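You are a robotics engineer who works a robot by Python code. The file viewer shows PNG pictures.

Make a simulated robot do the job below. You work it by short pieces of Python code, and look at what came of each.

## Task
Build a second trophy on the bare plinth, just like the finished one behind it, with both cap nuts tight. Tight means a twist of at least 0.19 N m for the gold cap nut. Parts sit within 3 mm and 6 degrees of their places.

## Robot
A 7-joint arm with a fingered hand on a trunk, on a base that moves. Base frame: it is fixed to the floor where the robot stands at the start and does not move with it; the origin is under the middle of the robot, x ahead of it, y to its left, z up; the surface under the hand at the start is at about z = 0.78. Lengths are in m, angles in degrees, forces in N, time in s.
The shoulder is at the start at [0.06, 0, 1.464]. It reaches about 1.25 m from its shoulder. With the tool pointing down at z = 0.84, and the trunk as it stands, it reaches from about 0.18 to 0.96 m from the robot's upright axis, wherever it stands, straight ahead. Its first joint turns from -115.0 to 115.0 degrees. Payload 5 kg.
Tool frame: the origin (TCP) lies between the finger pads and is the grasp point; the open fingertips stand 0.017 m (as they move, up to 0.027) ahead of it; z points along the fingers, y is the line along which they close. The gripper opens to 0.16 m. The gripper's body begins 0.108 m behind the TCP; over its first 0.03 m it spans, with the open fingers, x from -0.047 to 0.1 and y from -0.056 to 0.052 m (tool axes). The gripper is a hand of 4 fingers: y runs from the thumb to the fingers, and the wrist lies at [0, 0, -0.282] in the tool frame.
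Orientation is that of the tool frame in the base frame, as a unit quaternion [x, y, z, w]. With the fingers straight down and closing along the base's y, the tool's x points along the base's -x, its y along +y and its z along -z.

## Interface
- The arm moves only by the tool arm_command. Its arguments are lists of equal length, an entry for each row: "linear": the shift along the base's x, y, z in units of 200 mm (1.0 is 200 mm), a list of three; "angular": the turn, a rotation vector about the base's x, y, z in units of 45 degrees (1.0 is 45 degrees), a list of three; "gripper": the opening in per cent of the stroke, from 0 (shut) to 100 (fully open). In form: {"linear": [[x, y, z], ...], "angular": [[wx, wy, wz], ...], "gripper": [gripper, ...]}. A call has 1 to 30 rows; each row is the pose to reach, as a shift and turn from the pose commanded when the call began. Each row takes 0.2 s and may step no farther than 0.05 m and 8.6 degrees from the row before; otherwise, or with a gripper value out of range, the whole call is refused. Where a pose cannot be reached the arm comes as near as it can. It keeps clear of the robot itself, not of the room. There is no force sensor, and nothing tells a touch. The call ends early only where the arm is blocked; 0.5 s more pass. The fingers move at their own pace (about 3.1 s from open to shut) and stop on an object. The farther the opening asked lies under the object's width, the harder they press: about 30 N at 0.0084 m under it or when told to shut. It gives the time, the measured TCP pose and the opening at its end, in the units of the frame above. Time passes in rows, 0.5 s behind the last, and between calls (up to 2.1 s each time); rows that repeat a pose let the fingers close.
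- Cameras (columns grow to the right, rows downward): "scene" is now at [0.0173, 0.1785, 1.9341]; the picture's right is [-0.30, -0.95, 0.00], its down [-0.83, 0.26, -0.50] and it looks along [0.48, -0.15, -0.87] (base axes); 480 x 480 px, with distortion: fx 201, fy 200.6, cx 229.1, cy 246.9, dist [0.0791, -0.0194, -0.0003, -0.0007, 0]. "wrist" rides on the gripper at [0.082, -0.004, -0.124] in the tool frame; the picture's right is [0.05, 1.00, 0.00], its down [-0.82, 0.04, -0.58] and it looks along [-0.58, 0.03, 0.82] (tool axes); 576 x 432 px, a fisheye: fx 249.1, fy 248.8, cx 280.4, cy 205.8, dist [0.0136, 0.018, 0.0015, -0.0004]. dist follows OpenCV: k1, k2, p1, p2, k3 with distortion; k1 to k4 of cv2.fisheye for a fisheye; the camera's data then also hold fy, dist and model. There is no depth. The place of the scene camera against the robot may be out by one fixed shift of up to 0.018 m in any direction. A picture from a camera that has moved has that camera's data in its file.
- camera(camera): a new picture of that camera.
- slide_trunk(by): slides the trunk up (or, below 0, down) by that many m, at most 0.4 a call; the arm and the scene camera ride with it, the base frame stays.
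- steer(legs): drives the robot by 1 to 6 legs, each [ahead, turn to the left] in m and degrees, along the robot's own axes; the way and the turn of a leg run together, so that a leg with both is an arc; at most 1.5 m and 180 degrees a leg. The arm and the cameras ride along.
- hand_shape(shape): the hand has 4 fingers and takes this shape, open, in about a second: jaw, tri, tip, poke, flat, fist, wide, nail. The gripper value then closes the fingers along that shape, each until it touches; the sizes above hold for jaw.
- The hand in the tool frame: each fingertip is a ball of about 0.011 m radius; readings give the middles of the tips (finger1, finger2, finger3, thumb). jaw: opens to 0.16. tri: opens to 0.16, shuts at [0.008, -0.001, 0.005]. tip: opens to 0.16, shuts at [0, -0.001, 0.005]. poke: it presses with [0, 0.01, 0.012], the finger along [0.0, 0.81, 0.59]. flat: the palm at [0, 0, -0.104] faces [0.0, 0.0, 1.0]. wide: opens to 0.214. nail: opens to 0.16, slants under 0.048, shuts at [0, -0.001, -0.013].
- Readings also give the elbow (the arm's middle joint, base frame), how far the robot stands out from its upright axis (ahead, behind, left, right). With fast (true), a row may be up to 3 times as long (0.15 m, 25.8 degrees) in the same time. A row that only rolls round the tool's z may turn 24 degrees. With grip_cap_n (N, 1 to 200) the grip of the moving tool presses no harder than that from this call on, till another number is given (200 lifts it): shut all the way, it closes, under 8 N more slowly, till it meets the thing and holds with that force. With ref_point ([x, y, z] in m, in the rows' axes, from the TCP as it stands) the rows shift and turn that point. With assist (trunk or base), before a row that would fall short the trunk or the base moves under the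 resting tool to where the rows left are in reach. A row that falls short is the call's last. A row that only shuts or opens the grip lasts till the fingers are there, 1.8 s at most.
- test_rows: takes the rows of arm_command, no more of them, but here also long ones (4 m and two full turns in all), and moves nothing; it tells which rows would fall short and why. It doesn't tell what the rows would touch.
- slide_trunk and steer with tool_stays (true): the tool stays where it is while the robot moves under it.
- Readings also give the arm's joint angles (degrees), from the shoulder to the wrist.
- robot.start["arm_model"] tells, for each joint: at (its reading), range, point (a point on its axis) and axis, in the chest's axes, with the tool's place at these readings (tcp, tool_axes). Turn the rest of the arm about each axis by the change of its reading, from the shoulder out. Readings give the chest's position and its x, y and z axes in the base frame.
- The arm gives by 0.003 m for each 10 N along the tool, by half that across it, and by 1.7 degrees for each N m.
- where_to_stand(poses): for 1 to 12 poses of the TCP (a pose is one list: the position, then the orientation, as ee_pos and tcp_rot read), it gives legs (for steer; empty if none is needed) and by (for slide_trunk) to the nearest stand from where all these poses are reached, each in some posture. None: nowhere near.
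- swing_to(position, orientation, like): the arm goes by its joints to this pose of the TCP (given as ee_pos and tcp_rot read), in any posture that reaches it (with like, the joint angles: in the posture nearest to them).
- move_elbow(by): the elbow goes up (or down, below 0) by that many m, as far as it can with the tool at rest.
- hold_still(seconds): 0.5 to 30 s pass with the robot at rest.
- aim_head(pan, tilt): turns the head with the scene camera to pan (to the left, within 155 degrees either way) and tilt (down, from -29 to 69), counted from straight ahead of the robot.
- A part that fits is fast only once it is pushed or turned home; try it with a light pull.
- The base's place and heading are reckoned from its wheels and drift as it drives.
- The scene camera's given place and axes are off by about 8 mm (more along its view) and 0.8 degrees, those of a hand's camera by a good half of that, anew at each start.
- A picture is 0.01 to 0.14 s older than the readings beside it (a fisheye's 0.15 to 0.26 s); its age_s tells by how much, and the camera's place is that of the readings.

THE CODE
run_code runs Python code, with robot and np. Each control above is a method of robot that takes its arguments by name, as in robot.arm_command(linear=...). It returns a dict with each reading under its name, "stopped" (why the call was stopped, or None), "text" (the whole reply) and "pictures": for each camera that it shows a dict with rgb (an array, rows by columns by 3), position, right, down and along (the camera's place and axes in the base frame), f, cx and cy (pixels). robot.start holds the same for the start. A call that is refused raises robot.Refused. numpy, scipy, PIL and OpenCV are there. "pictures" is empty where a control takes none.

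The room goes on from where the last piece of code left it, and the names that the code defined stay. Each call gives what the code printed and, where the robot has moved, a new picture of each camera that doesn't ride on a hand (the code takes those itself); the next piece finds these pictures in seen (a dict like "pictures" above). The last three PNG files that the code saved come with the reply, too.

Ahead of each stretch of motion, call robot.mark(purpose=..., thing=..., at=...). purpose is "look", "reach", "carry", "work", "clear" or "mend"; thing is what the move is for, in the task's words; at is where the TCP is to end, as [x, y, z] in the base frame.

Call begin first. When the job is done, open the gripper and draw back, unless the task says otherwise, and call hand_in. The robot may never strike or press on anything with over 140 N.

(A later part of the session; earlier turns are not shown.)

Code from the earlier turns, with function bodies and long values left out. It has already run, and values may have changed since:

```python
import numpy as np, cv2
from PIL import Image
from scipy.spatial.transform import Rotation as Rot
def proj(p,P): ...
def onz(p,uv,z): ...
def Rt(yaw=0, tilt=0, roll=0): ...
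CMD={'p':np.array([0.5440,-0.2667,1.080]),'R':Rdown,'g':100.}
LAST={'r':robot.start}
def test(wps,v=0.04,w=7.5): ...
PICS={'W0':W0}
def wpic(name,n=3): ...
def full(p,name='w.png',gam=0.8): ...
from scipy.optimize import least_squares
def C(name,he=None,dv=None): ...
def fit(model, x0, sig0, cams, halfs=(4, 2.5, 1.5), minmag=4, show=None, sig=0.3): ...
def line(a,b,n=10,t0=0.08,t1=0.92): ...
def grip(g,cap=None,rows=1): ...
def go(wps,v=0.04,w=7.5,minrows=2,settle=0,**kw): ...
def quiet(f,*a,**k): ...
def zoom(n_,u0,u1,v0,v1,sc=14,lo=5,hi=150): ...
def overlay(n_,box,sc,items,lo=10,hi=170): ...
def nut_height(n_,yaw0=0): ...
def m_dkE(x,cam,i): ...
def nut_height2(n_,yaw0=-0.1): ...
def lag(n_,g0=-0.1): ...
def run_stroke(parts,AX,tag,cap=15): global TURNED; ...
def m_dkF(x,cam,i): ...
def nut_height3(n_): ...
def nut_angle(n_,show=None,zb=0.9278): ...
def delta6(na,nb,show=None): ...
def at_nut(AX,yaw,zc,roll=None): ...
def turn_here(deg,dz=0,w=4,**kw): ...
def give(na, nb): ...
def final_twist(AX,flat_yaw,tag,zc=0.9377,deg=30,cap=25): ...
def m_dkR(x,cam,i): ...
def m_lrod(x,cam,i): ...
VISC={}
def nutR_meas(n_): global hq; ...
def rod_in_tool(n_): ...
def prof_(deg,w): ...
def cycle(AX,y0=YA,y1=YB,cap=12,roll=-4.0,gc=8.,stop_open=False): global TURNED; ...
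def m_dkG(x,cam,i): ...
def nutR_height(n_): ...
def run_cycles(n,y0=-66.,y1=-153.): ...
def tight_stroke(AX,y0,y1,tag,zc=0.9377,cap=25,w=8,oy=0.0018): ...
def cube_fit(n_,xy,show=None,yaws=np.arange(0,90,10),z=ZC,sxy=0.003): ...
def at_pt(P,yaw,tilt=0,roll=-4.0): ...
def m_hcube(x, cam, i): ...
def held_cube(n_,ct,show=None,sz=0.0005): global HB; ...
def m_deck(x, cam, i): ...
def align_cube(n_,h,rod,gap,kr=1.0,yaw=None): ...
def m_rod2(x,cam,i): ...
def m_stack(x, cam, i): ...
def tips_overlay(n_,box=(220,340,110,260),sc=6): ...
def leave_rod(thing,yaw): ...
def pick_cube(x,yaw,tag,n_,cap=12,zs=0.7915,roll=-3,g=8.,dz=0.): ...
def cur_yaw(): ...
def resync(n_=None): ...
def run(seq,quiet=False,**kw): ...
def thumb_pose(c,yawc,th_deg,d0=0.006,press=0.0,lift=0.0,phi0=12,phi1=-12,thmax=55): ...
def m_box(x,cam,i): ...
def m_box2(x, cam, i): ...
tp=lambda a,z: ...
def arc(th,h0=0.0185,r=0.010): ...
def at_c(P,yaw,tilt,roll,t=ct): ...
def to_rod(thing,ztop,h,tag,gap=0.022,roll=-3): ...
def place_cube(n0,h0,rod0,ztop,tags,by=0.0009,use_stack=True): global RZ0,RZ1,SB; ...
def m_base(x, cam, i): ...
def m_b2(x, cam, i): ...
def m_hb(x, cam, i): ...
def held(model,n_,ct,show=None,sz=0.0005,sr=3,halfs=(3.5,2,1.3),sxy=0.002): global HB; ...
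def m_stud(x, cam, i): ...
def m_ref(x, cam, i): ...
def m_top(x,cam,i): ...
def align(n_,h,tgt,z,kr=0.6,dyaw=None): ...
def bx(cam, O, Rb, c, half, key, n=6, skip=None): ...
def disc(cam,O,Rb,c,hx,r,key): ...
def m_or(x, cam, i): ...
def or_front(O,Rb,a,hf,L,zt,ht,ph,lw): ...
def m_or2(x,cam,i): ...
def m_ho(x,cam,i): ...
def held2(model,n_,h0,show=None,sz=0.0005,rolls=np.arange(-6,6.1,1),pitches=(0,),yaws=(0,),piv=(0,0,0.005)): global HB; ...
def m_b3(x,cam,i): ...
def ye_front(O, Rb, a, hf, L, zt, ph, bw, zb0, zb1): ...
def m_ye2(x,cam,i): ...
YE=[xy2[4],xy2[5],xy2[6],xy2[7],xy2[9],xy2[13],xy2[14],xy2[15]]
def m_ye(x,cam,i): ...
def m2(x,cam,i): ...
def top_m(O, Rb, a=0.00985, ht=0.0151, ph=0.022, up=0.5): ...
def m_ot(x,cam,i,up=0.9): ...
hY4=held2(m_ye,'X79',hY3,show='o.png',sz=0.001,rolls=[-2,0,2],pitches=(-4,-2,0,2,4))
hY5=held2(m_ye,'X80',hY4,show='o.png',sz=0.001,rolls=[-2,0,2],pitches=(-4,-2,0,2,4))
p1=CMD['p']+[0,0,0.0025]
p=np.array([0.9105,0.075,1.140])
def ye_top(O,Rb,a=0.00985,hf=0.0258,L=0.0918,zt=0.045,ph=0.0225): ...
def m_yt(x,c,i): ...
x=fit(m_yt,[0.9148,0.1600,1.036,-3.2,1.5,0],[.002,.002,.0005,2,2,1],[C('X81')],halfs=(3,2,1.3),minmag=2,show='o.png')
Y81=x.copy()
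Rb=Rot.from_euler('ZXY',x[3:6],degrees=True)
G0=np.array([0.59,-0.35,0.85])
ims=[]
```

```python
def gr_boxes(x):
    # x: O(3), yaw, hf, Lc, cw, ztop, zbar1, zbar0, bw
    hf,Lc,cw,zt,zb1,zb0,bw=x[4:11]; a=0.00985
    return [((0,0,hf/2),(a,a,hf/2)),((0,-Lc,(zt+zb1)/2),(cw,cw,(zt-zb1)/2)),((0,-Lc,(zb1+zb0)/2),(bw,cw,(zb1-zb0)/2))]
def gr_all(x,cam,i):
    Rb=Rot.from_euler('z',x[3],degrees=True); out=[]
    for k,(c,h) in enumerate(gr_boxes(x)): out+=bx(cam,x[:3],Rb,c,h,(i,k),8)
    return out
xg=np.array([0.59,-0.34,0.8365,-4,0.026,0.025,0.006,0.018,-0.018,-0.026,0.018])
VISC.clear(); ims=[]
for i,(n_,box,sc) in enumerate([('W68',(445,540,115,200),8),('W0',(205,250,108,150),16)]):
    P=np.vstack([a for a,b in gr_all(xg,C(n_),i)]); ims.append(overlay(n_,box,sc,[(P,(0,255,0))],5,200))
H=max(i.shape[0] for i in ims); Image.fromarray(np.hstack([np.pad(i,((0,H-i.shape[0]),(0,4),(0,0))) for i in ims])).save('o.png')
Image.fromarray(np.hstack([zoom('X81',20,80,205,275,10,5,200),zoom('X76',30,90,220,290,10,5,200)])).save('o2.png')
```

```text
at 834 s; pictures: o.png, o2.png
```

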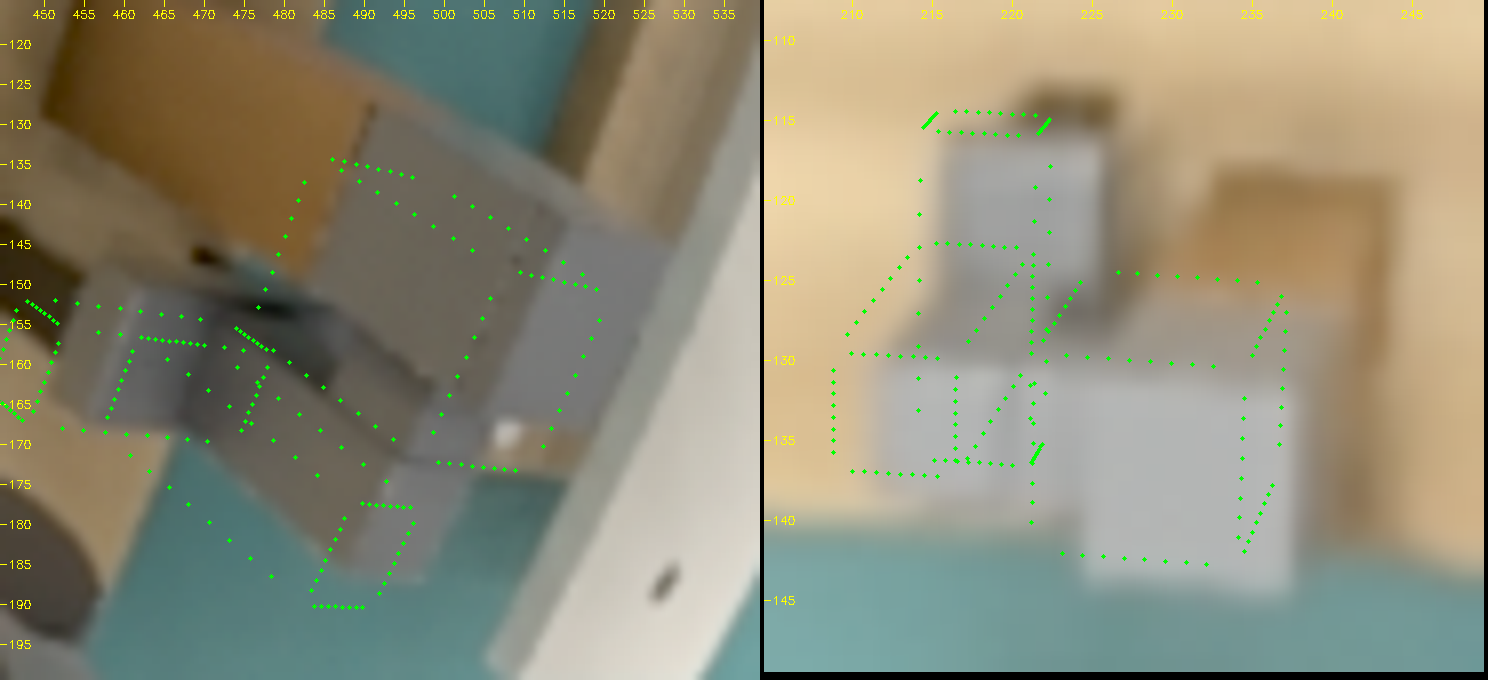

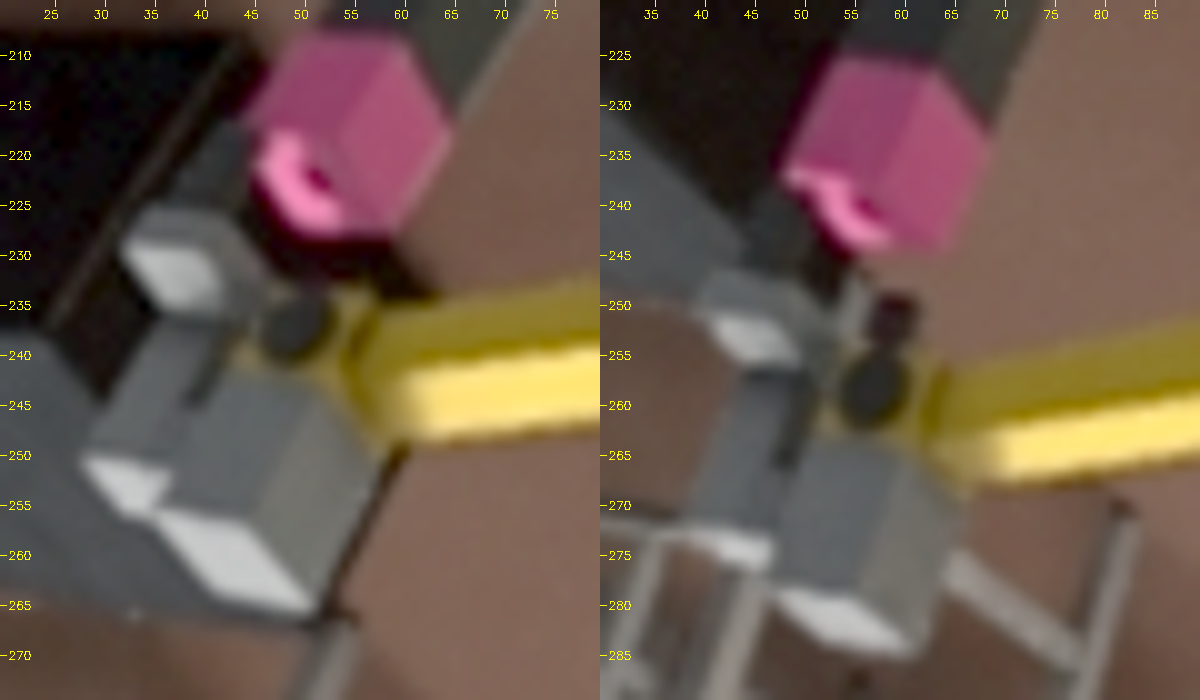

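```python
p,R=at_pt([0.592,-0.341,0.892],-94,6,-4)
wps=[((0.865,-0.05,1.145),None,24),((0.77,-0.215,1.085),R,24),((0.625,-0.33,0.965),R,24),(p,R,24)]
test(wps,v=0.045)
robot.mark(purpose='reach',thing='grey gripper piece',at=p.tolist())
go(wps,v=[0.045,0.045,0.045,0.03])
wpic('X82',3); full(PICS['X82'])
```

```text
17 every row is in reach
fingertips at the last pose, as now bent (base frame): [[0.624, -0.314, 0.891], [0.622, -0.343, 0.894], [0.62, -0.373, 0.897], [0.561, -0.339, 0.892]]
t 837.6 pos [0.5928, -0.3407, 0.8981] err mm [ 0.6 -0.2  0.8] rot err [-0.02  0.23  0.12] open 0.0394 stopped None q [30.0, 62.7, -1.2, 105.3, -23.6, 6.3, -3.6]
at 838 s; pictures: scene, w.png
```

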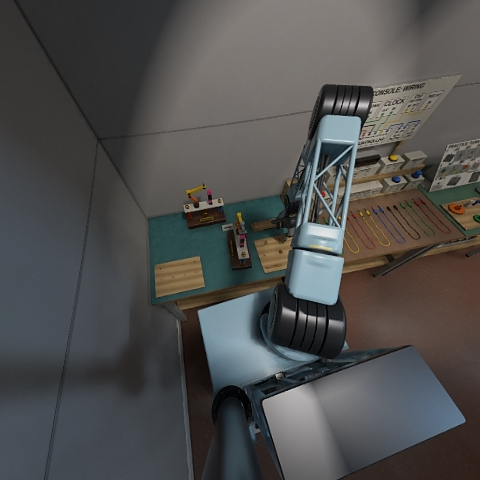

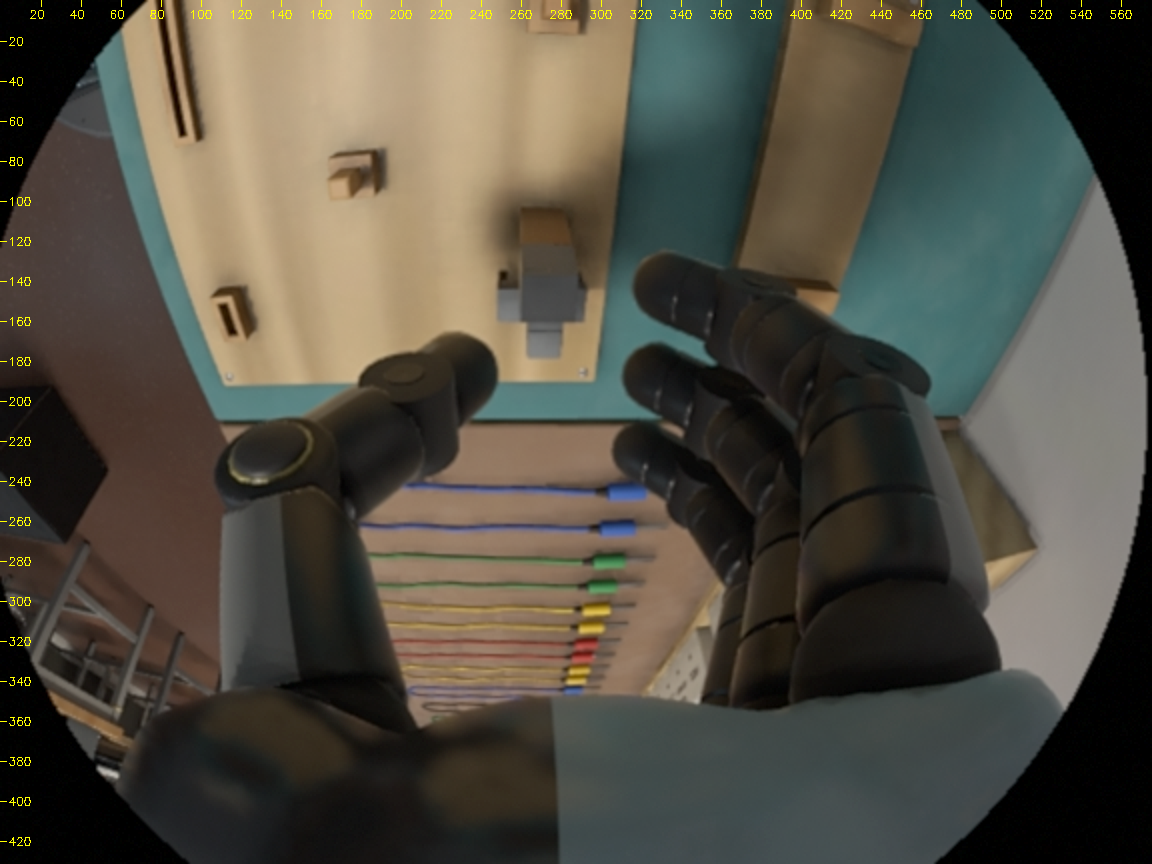

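```python
VISC.clear(); xg[:3]=[0.5925,-0.337,0.8365]
P=np.vstack([a for a,b in gr_all(xg,C('X82'),0)])
a=zoom('X82',240,305,95,190,10,5,170); b=overlay('X82',(240,305,95,190),10,[(P,(0,255,0))],5,170)
Image.fromarray(np.hstack([a,b])).save('o.png')
Image.fromarray(zoom('W68',445,540,105,200,10,5,150)).save('o2.png')
```

```text
at 838 s; pictures: o.png, o2.png
```

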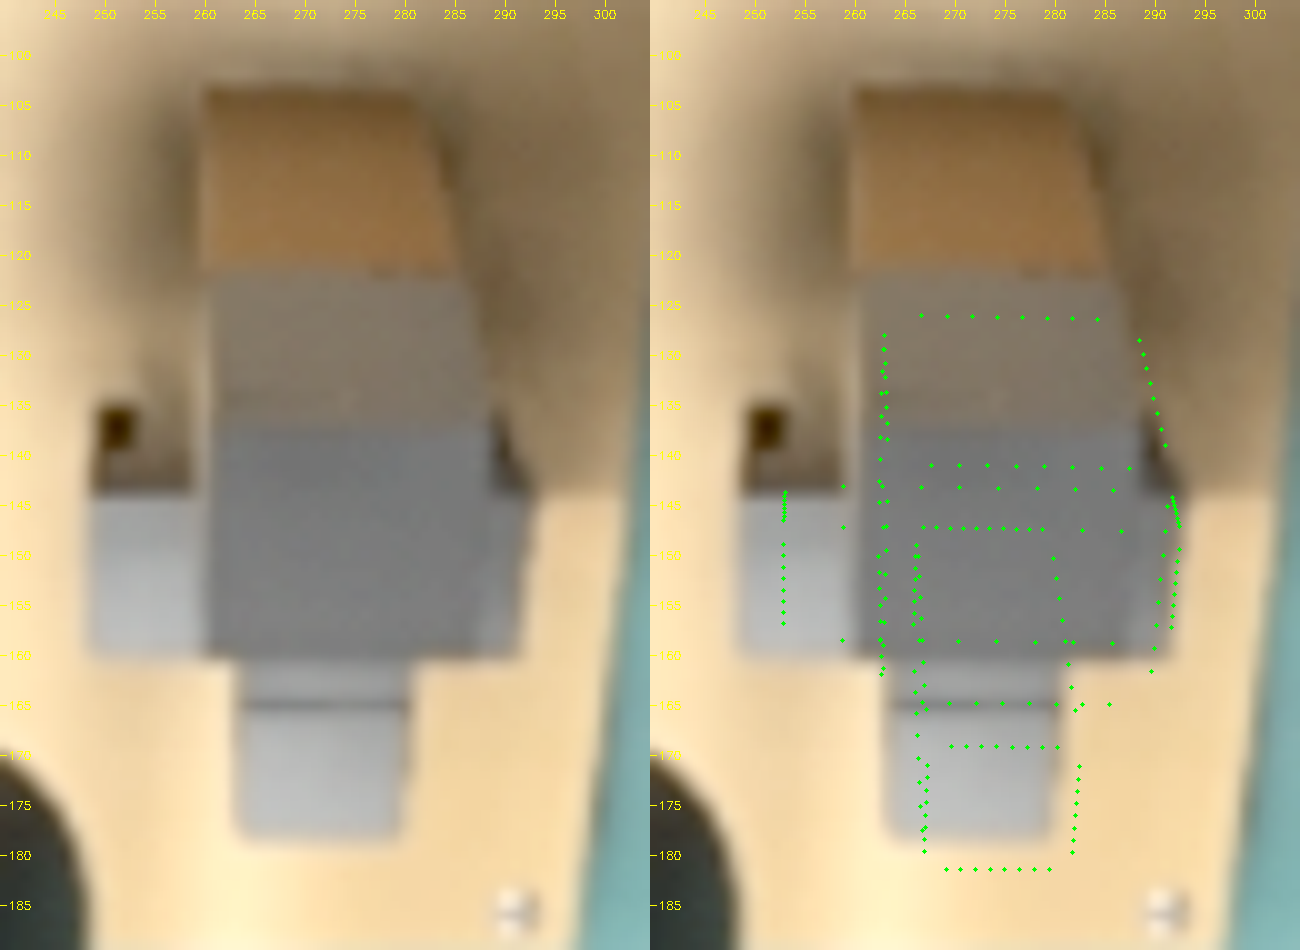

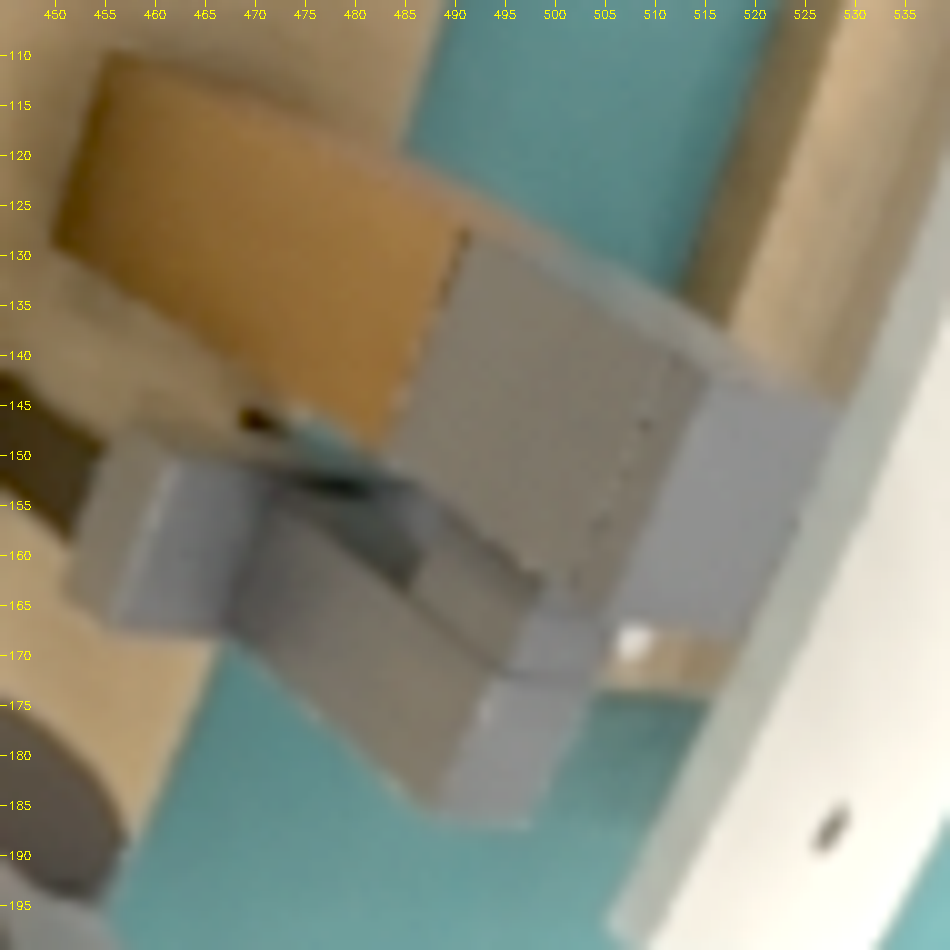

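```python
def gpts(s):
    hf,Lc,cw,zt,zb1,zb0,bw,bd=s; a=0.00985
    A=[((-a,a,0),(260.3,121.6)),((a,a,0),(285.7,122.3)),((-a,a,hf),(260.5,137.3)),((a,a,hf),(288.5,137.5)),((-a,-a,hf),(259.8,160.3)),((a,-a,hf),(287.3,160.5)),
       ((-cw,-Lc+cw,zt),(263,165)),((cw,-Lc+cw,zt),(280.8,165)),((-cw,-Lc-cw,zt),(262.8,178.8)),((cw,-Lc-cw,zt),(279.8,178.8)),
       ((-bw,-Lc+bd,zb1),(248.4,144)),((-bw,-Lc-bd,zb1),(248.2,160.3)),((bw,-Lc+bd,zb1),(293,144.3)),((bw,-Lc-bd,zb1),(291.7,160.5))]
    B=[((-a,a,0),(491.5,127.5)),((-a,-a,0),(482.5,150)),((-a,a,hf),(515.3,142)),((-a,-a,hf),(504.5,167)),
       ((-cw,-Lc-cw,zt),(488,186.5)),((cw,-Lc-cw,zt),(497.5,187)),((-cw,-Lc+cw,zt),(495,171.5)),((cw,-Lc+cw,zt),(504,172)),
       ((-bw,-Lc+bd,zb1),(461.5,150.5)),((-bw,-Lc-bd,zb1),(455.5,168)),((-bw,-Lc+bd,zb0),(456,147)),((-bw,-Lc-bd,zb0),(450.5,164))]
    return A,B
def f(x):
    A,B=gpts(x[6:14]); Rb=Rot.from_euler('ZXY',x[3:6],degrees=True); r=[]
    for L_,n_,off in ((A,'X82',0),(B,'W68',x[14:17])):
        P=x[:3]+off+Rb.apply(np.array([p for p,u in L_])); r.append((proj(C(n_),P)-np.array([u for p,u in L_])).ravel()/0.5)
    r.append(x[14:17]/0.0015); r.append(x[4:6]/1.5)
    return np.concatenate(r)
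s=least_squares(f,np.r_[0.591,-0.334,0.8365,-4,0,0,0.026,0.025,0.0065,0.018,-0.018,-0.026,0.02,0.008,0,0,0],x_scale=[1e-3]*3+[1]*3+[1e-3]*11)
xg=s.x; print(np.round(xg,4)); print(np.round(np.sqrt(np.diag(np.linalg.inv(s.jac.T@s.jac))),4)); print(np.abs(s.fun).mean()*0.5)
print(onz(C('X82'),np.array([[260,103.3],[281,103.8]]),0.7915), C('X82')['ttool'],CMD['p'])
```

```text
[ 0.5905 -0.3324  0.838  -3.9203  0.939   0.1502  0.0257  0.0256  0.0068  0.0174 -0.013  -0.0201  0.0196  0.0083  0.0012 -0.0006  0.0025]
[0.0001 0.0006 0.0013 0.2957 0.3915 0.349  0.0005 0.0003 0.0001 0.0004 0.0006 0.0006 0.0002 0.0002 0.0012 0.0005 0.0009]
0.271536024245072
[[ 0.5814 -0.3225  0.7915]
 [ 0.6009 -0.3239  0.7915]] [ 0.5924 -0.3411  0.8976] [ 0.5922 -0.3405  0.8973]
at 838 s; pictures: none, as the robot has not moved
```

```python
OG=np.array([0.5905,-0.3328,0.8372]); RG=Rot.from_euler('z',-3.9,degrees=True)
p,R=at_pt(OG+RG.apply([0.0003,-0.001,0.0115])+[0,0.0003,-0.0003],-93.9,4,-4)
robot.mark(purpose='reach',thing='grey gripper piece',at=p.tolist())
go([(p,R,21)],v=0.018)
grip(6,cap=12,rows=10)
wpic('X83',3); full(PICS['X83'])
```

```text
t 838.8 pos [0.5914, -0.3341, 0.8545] err mm [ 0.5 -0.9  0.8] rot err [-0.26 -0.35 -0.05] open 0.0335 stopped None q [31.6, 67.3, 0.2, 102.8, -23.7, 4.6, -4.3]
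t 841.3 pos [0.591, -0.3338, 0.8545] err mm [ 0.1 -0.6  0.8] rot err [-0.18 -0.27  0.11] open 0.0158 stopped None q [31.6, 67.3, 0.2, 102.8, -23.7, 4.6, -4.3]
[[0.0305, 0.014, 0.0036], [-0.0001, 0.0184, 0.0068], [-0.0297, 0.0149, 0.0046], [0.0007, -0.0185, 0.0029]]
at 841 s; pictures: scene, w.png
```

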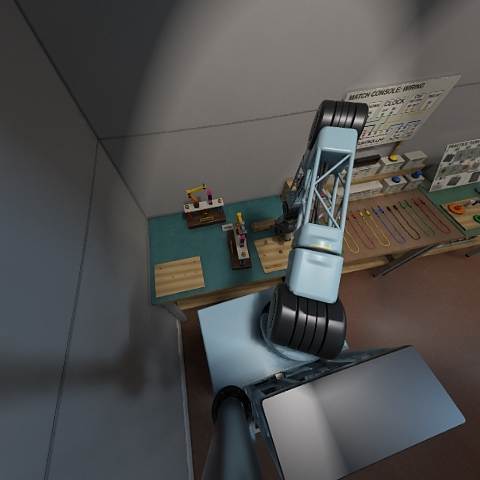

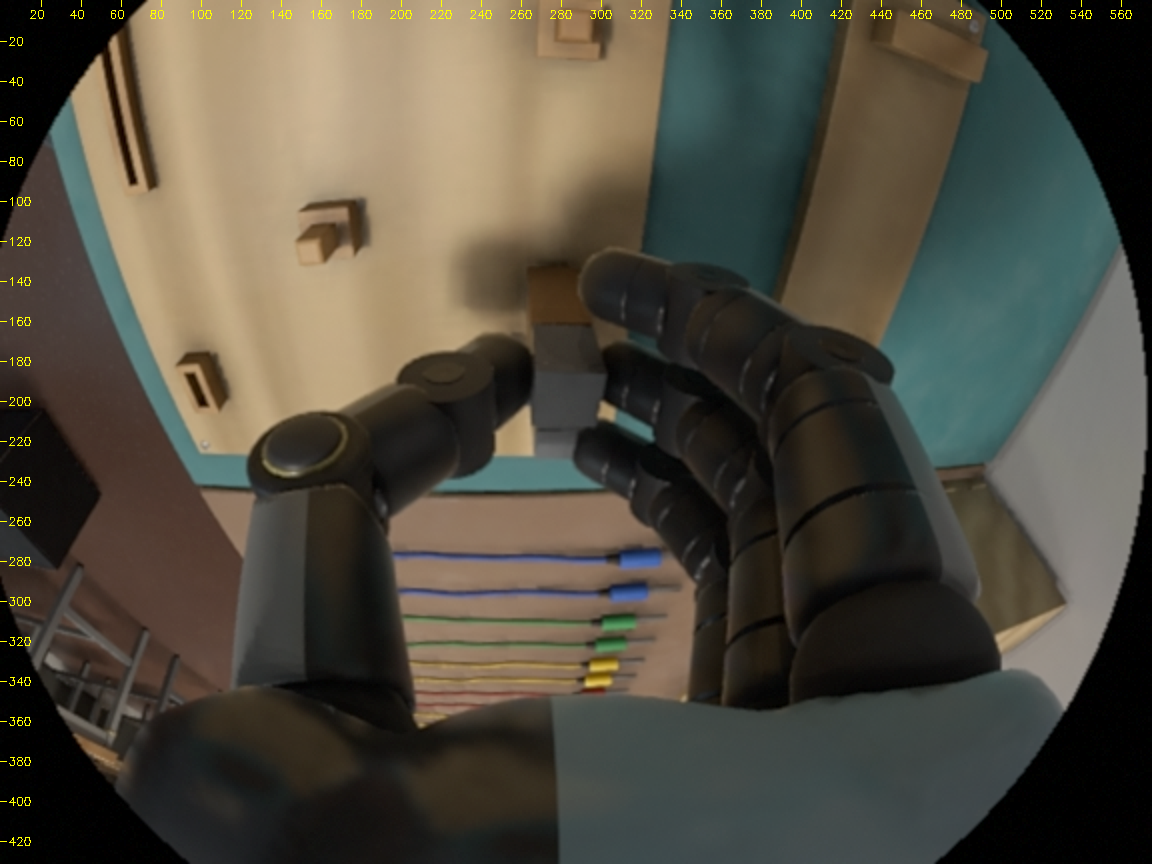

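```python
def gr_front(O,Rb,a=0.00985,hf=0.0257,Lc=0.0256,cw=0.0068,zt=0.0174):
    P=lambda x,y,z:O+Rb.apply([x,y,z])
    out=[line(P(-a,a,0),P(a,a,0),10,.12,.8),line(P(-a,a,hf),P(a,a,hf),10,.12,.88),line(P(-a,-a,hf),P(a,-a,hf),10,.08,.7),
         line(P(-cw,-Lc-cw,zt),P(cw,-Lc-cw,zt),7,.1,.85),line(P(-cw,-Lc+cw,zt),P(-cw,-Lc-cw,zt),5,.35,.9)]
    for s in (1,-1):
        out+=[line(P(s*a,a,0),P(s*a,a,hf),6,.08,.92),line(P(s*a,a,hf),P(s*a,-a,hf),6,.08,.92)]
    return out
def m_gr(x,cam,i):
    return gr_front(x[:3],Rot.from_rotvec(np.radians(x[3:6]))*HB*Rot.from_euler('z',-90,degrees=True))
cam=C('X83')
hG0=dict(t=cam['Rtool'].inv().apply(OG-cam['ttool']),Rt=cam['Rtool'].inv()*RG*Rot.from_euler('z',90,degrees=True))
hG=held2(m_gr,'X83',hG0,show='o.png',sz=0.001,rolls=[-2,0,2],pitches=(-2,0,2),yaws=(-4,-2,0,2,4))
Image.fromarray(zoom('X83',250,315,125,240,8,5,120)).save('o2.png')
```

```text
X83 bottom [ 0.5916 -0.3331  0.8386] in tool [ 1.53 -0.5  15.28] lean x,y deg [-0.1 -3.4] yaw -7.5
at 841 s; pictures: o.png, o2.png
```

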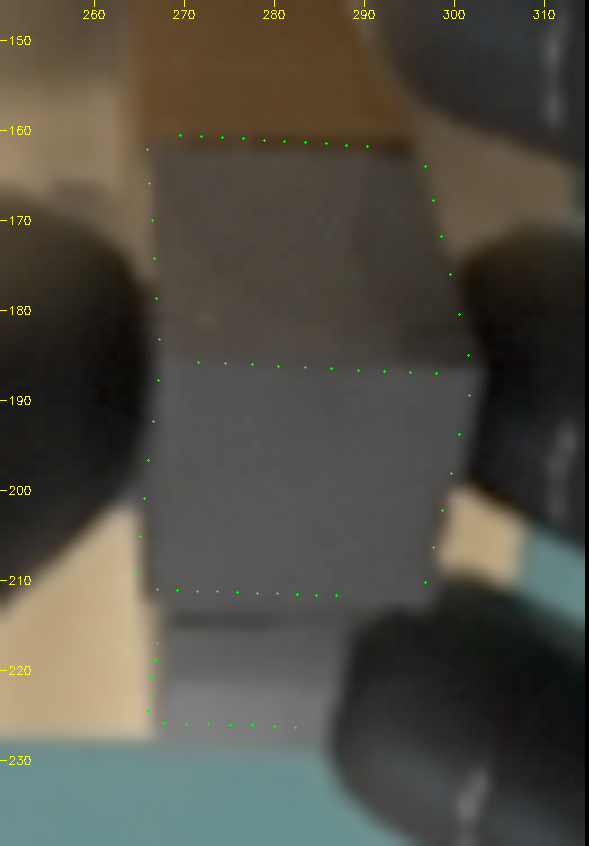

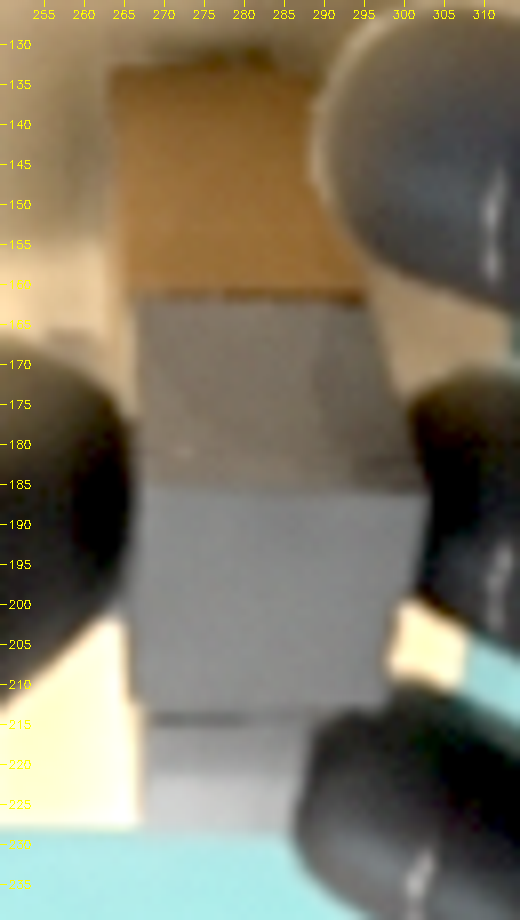

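```python
p=CMD['p']+[0,0,0.050]
robot.mark(purpose='carry',thing='grey gripper piece',at=p.tolist())
go([(CMD['p']+[0,0,0.012],None),(p,None)],v=[0.006,0.013])
print(LAST['r']['fingertips'])
wpic('X84',3); full(PICS['X84'])
Image.fromarray(np.hstack([zoom('X83',250,315,145,240,8,5,120),zoom('X84',250,315,145,240,8,5,120)])).save('o2.png')
```

```text
t 843.4 pos [0.5899, -0.334, 0.9029] err mm [-1.  -0.8 -0.8] rot err [-0.09 -0.36 -0.05] open 0.0148 stopped None q [32.5, 61.8, 1.3, 106.2, -23.6, 6.8, -4.9]
[[0.0305, 0.014, 0.0036], [0.0001, 0.02, 0.0068], [-0.03, 0.0148, 0.0058], [0.0007, -0.0185, 0.0029]]
at 843 s; pictures: scene, w.png, o2.png
```

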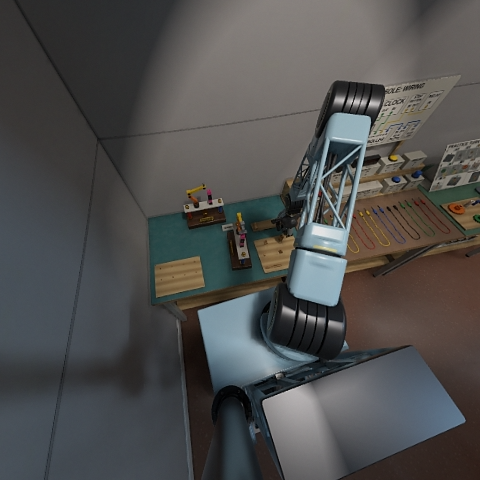

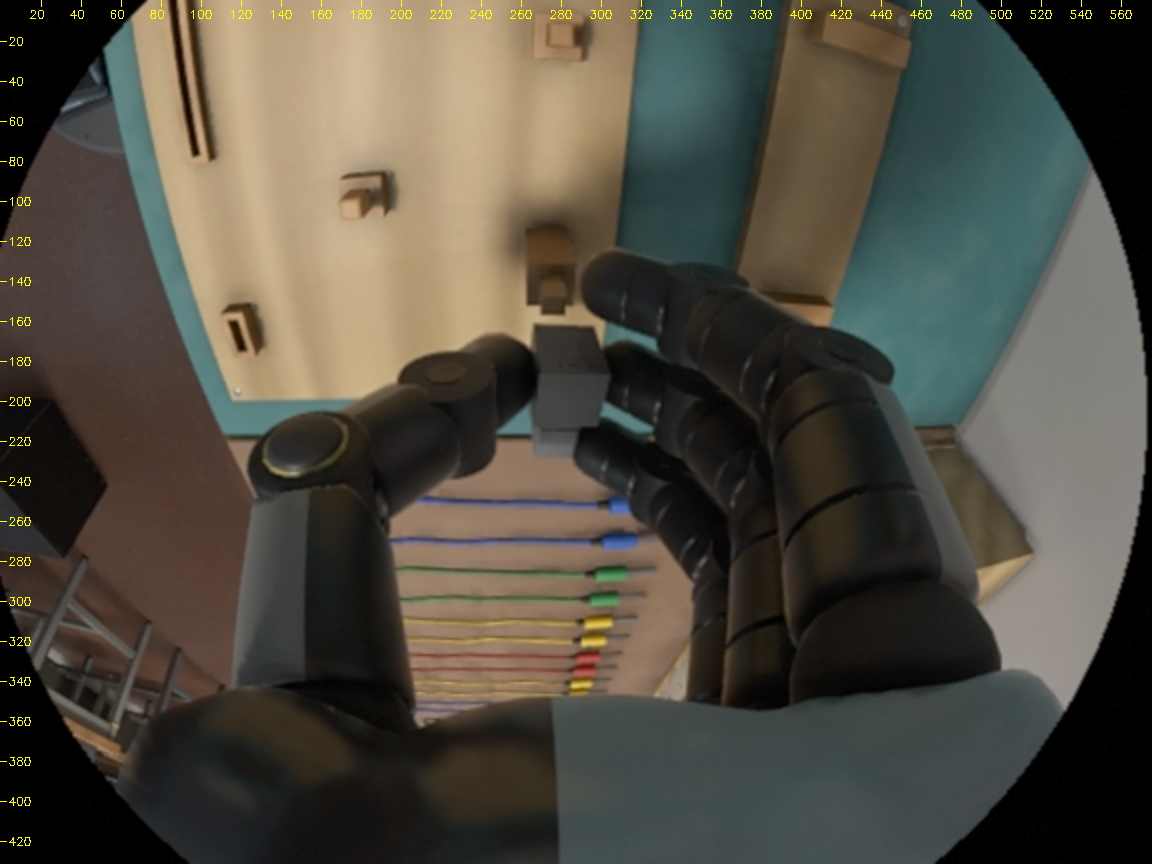

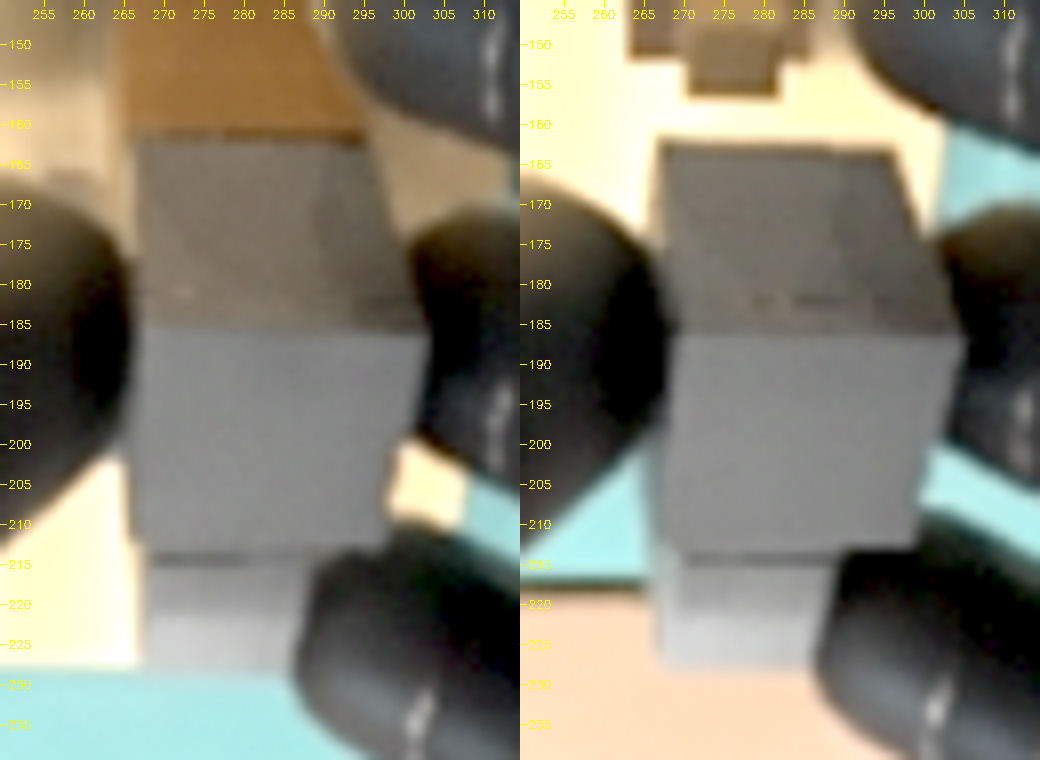

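```python
def held_pts(n_,pts,h0,sz=0.001):
    cam=C(n_); a=0.00985; hf=0.0257; Lc=0.0256; cw=0.0068; zt=0.0174
    L=np.array([(-a,a,0),(a,a,0),(-a,a,hf),(a,a,hf),(-a,-a,hf),(a,-a,hf),(-cw,-Lc-cw,zt),(cw,-Lc-cw,zt)])
    R0=cam['Rtool']*h0['Rt']; c0=cam['ttool']+cam['Rtool'].apply(h0['t']); Z=Rot.from_euler('z',-90,degrees=True)
    def f(x):
        Rb=Rot.from_rotvec(np.radians(x[3:]))*R0*Z
        return np.r_[(proj(cam,x[:3]+Rb.apply(L))-np.array(pts)).ravel()/0.5,(x[2]-c0[2])/sz,x[3:]/4]
    s=least_squares(f,np.r_[c0,0,0,0],x_scale=[1e-3]*3+[1]*3); x=s.x
    Rb=Rot.from_rotvec(np.radians(x[3:]))*R0; t=cam['Rtool'].inv().apply(x[:3]-cam['ttool']); up=Rb.apply([0,0,1]); e=Rb.apply([1,0,0]); yaw=(np.degrees(np.arctan2(e[1],e[0]))+45)%90-45
    print(n_,'bottom',np.round(x[:3],4),'in tool',np.round(t*1000,2),'lean',np.round(np.degrees(up[:2]),1),'yaw %.1f'%yaw,'res %.2f'%(np.abs(s.fun[:16]).mean()*.5),np.round(np.sqrt(np.diag(np.linalg.inv(s.jac.T@s.jac)))[3:],1))
    return dict(bot=x[:3],R=Rb,t=t,up=up,yaw=yaw,Rt=cam['Rtool'].inv()*Rb)
h83=held_pts('X83',[(266.3,161.7),(295.3,162.3),(267,185.3),(303,186),(265.7,212.3),(297.5,212.7),(266.7,227.7),(286.3,228.6)],hG0)
h84=held_pts('X84',[(267,162.3),(296.5,163.3),(269.3,186),(305,186.6),(267.6,212.6),(299,213),(267,227.8),(286.5,228.5)],h83)
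hG1=held2(m_gr,'X84',h84,show='o.png',sz=0.001,rolls=[0],pitches=(0,),yaws=(0,))
```

```text
X83 bottom [ 0.5915 -0.3342  0.8387] in tool [ 0.45 -0.48 15.21] lean [ 0.9 -0.7] yaw -6.7 res 0.40 [0.5 0.6 0.4]
X84 bottom [ 0.5911 -0.3342  0.8884] in tool [ 0.35 -0.03 15.  ] lean [ 2.4 -1.2] yaw -7.8 res 0.36 [0.5 0.6 0.4]
X84 bottom [ 0.5904 -0.3326  0.8903] in tool [ 1.77 -0.67 12.93] lean x,y deg [ 3.1 -2. ] yaw -8.9
at 843 s; pictures: o.png
```

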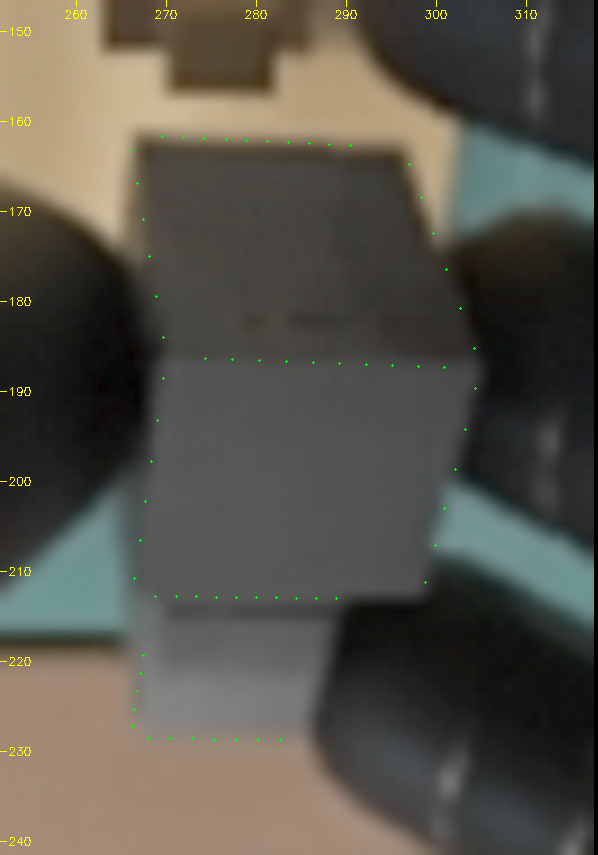

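```python
h=dict(h84); h['up']=np.array([np.radians(2.7),np.radians(-1.5),1.0]); h['bot']=(h84['bot']+hG1['bot'])/2
p,R=align('X84',h,np.array([0.9100,0.0672]),1.125,kr=1.0,dyaw=5.0)
print(p,(R*CMD['R'].inv()).as_rotvec(degrees=True))
wps=[((0.615,-0.33,0.99),None),((0.78,-0.21,1.10),R),((0.875,-0.045,1.152),R),(p+[-0.002,-0.010,0.008],R),(p,R)]
test(wps,v=[0.03,0.04,0.04,0.03,0.01])
robot.mark(purpose='carry',thing='grey gripper piece',at=p.tolist())
go(wps,v=[0.03,0.04,0.04,0.03,0.01])
print(LAST['r']['fingertips'])
wpic('X85',3); full(PICS['X85'])
Image.fromarray(np.hstack([zoom('X84',250,315,120,240,8,5,120),zoom('X85',250,315,120,240,8,5,160)])).save('o2.png')
```

```text
[0.9095 0.0678 1.1393] [-1.5 -2.7  5. ]
21 every row is in reach
fingertips at the last pose, as now bent (base frame): [[0.923, 0.097, 1.135], [0.93, 0.067, 1.135], [0.926, 0.037, 1.138], [0.891, 0.067, 1.134]]
t 848.0 pos [0.9102, 0.0673, 1.1391] err mm [ 0.7 -0.5 -0.2] rot err [-0.05 -0.12 -0.22] open 0.0149 stopped None q [-1.4, 56.0, 8.9, 73.4, -18.8, 46.0, 17.5]
[[0.0304, 0.0126, 0.0046], [0.0, 0.0192, 0.0072], [-0.0303, 0.0142, 0.005], [0.0007, -0.0185, 0.0029]]
at 848 s; pictures: scene, w.png, o2.png
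```

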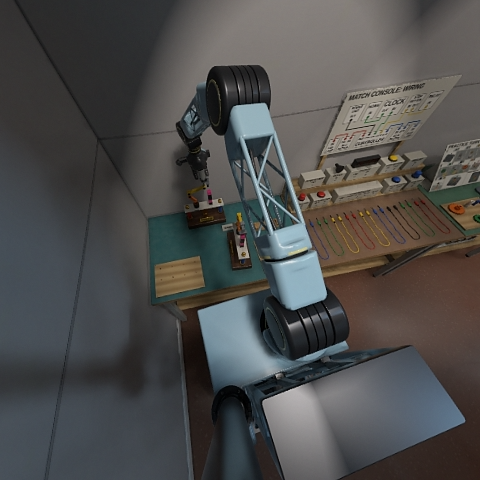

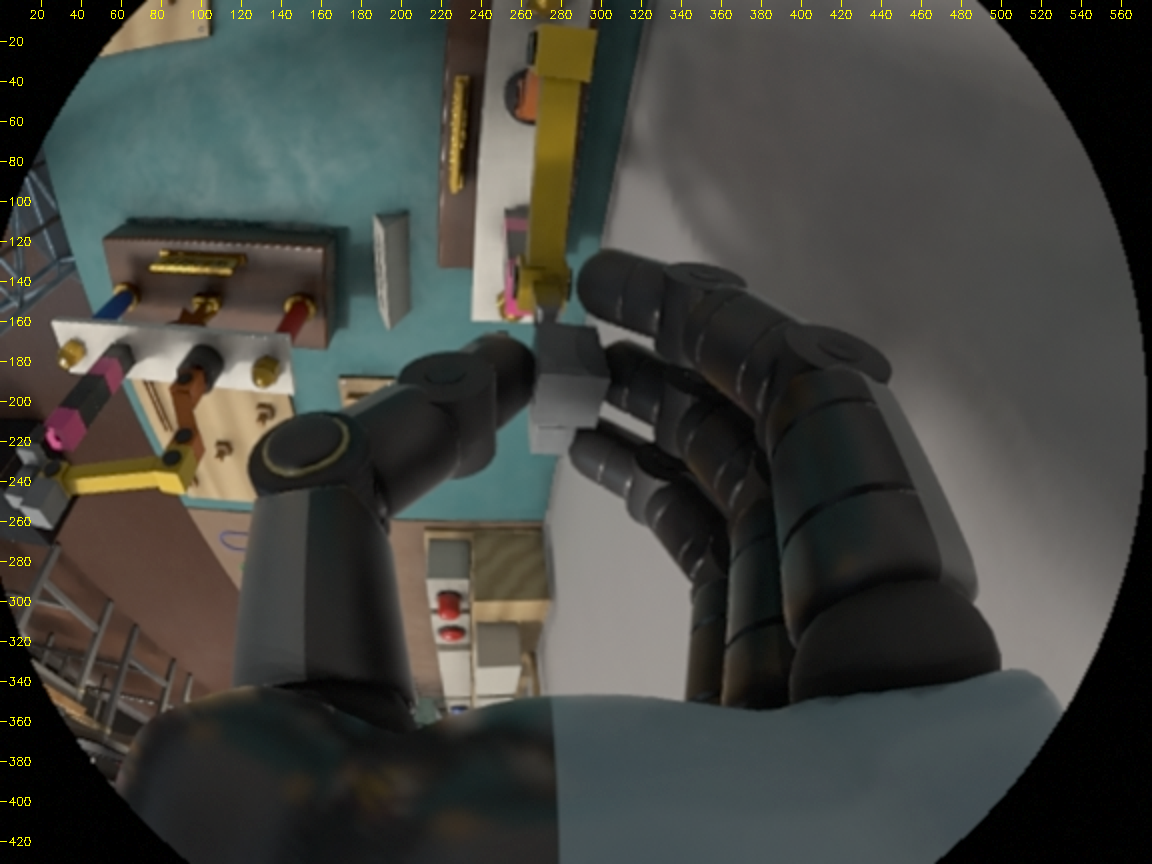

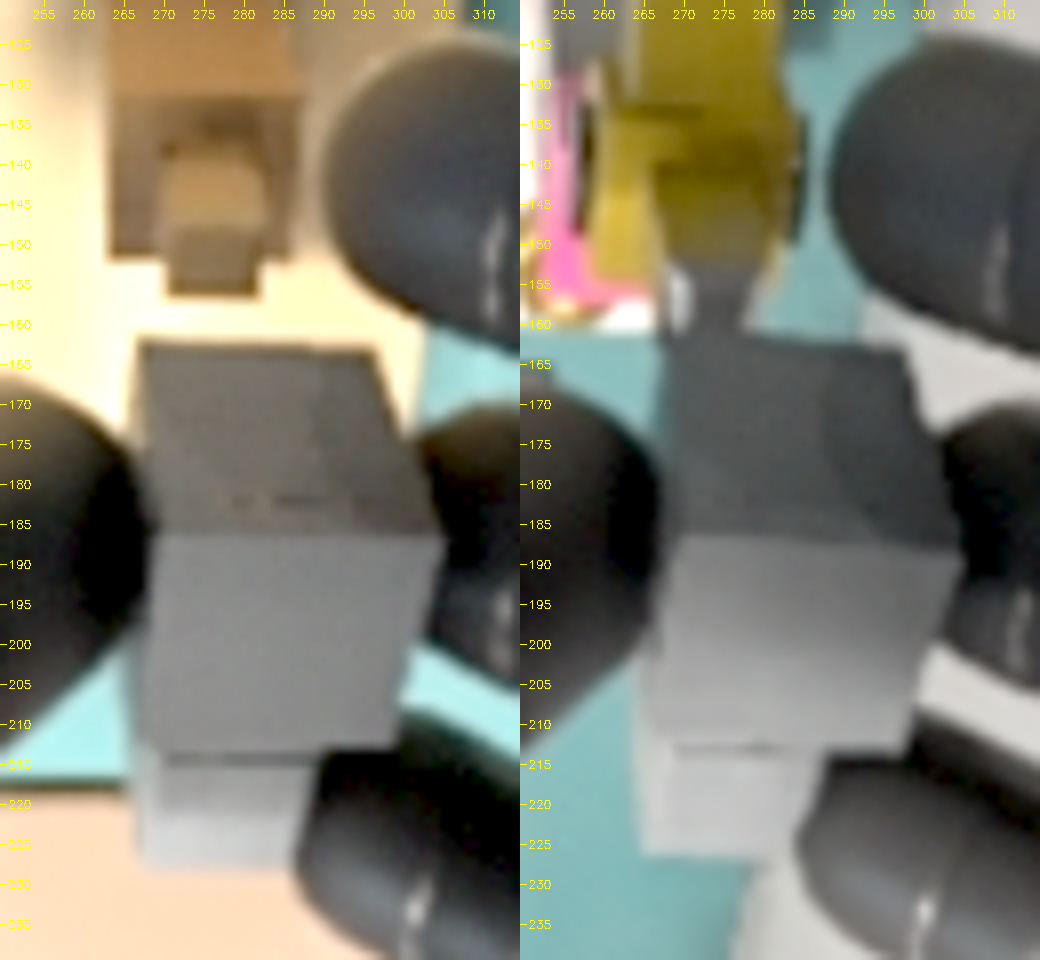

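```python
print(LAST['r']['time'],CMD['p'],CMD['g'])
wpic('X86',3); print('diff',np.abs(PICS['X86']['rgb'].astype(float)-PICS['X85']['rgb']).mean())
Image.fromarray(zoom('X86',250,315,150,240,12,5,170)).save('o2.png')
x=fit(m_yt,Y81,[.002,.002,.0005,2,2,1],[C('X86')],halfs=(3,2,1.3),minmag=2,show='o.png')
Y86=x.copy(); Rb=Rot.from_euler('ZXY',x[3:6],degrees=True); print('end top',x[:3]+Rb.apply([0,-0.0918,0.045]))
```

```text
848.0 [0.9095 0.0678 1.1393] 6.0
diff 2.903162240655007
fit [0.91528, 0.15727, 1.03704, -3.20139, -2.58016, -0.71143] sd [0.00026, 0.00039, 0.00034, 0.24605, 0.87988, 0.56414] n 65 med 0.17
end top [0.9097 0.0678 1.0861]
at 848 s; pictures: o2.png, o.png
```

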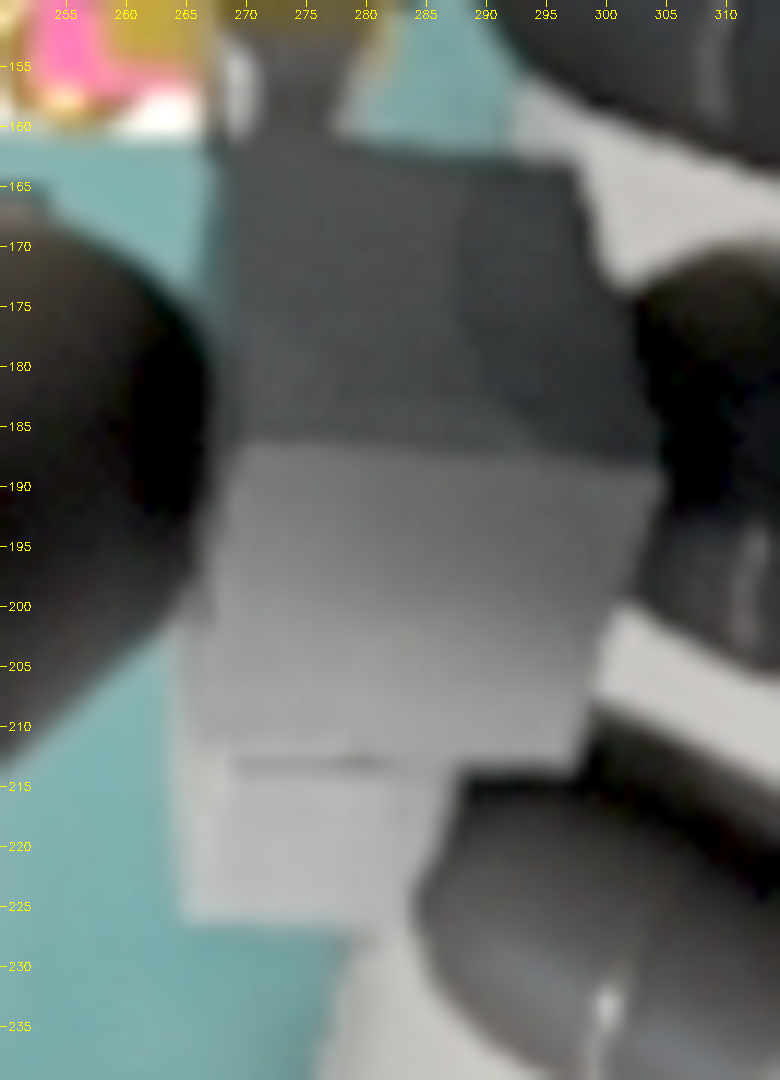

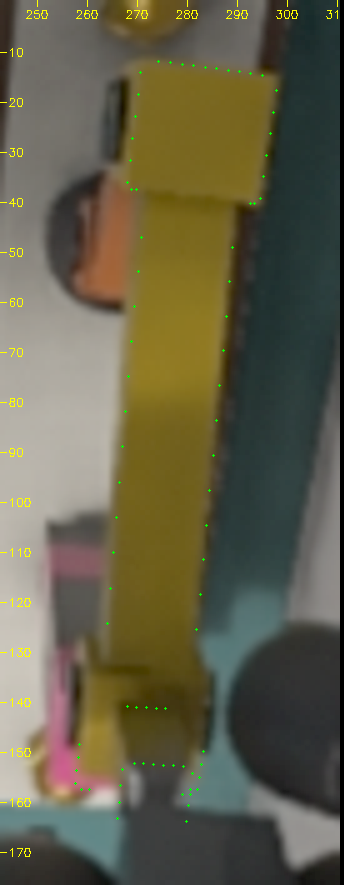

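```python
h86=held_pts('X86',[(268.2,161),(297.6,163),(269.6,186),(305.3,188.5),(267.2,212),(297.6,213.3),(264.8,226.4),(284,227.3)],h84)
hG2=held2(m_gr,'X86',h86,show='o.png',sz=0.0005,rolls=[0],pitches=(0,),yaws=(0,))
def m_yt2(x,c,i): return ye_top(x[:3],Rot.from_euler('ZXY',[x[3],x[4],x[5]],degrees=True),L=x[6])
for n_ in ['X81','X86']:
    x=quiet(fit,m_yt2,[Y86[0],Y86[1],1.0361,-3.1,1.0,0,0.0918],[.002,.002,.0001,2,0.05,1,0.002],[C(n_)],halfs=(3,2,1.3),minmag=2)
    Rb=Rot.from_euler('ZXY',x[3:6],degrees=True); print(n_,np.round(x,4),'end top',x[:3]+Rb.apply([0,-x[6],0.045]),'peg top',x[:3]+Rb.apply([0,-x[6],0.0675]))
Rb=hY5['R']*Rot.from_euler('z',-90,degrees=True); print('X80 end top',hY5['bot']+Rb.apply([0,-0.0921,0.0452]))
print(C('X86')['position'],C('X86')['ttool'],CMD['p'])
```

```text
X86 bottom [0.9123 0.0671 1.1241] in tool [ 1.21  0.13 14.73] lean [-0.8 -2. ] yaw -5.4 res 0.38 [0.5 0.6 0.4]
X86 bottom [0.912  0.0679 1.1247] in tool [ 1.94 -0.12 14.04] lean x,y deg [-0.8 -2.6] yaw -6.1
X81 [ 0.9144  0.1591  1.0361 -2.8184  0.9973 -0.1389  0.0942] end top [0.9096 0.0643 1.0795] peg top [0.9096 0.0639 1.102 ]
X86 [ 0.9155  0.1589  1.0361 -2.895   1.     -0.53    0.0926] end top [0.9104 0.0656 1.0795] peg top [0.9102 0.0652 1.102 ]
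X80 end top [0.9105 0.0669 1.0801]
[0.8888 0.1589 1.2591] [0.9105 0.0673 1.1388] [0.9095 0.0678 1.1393]
at 848 s; pictures: o.png
```

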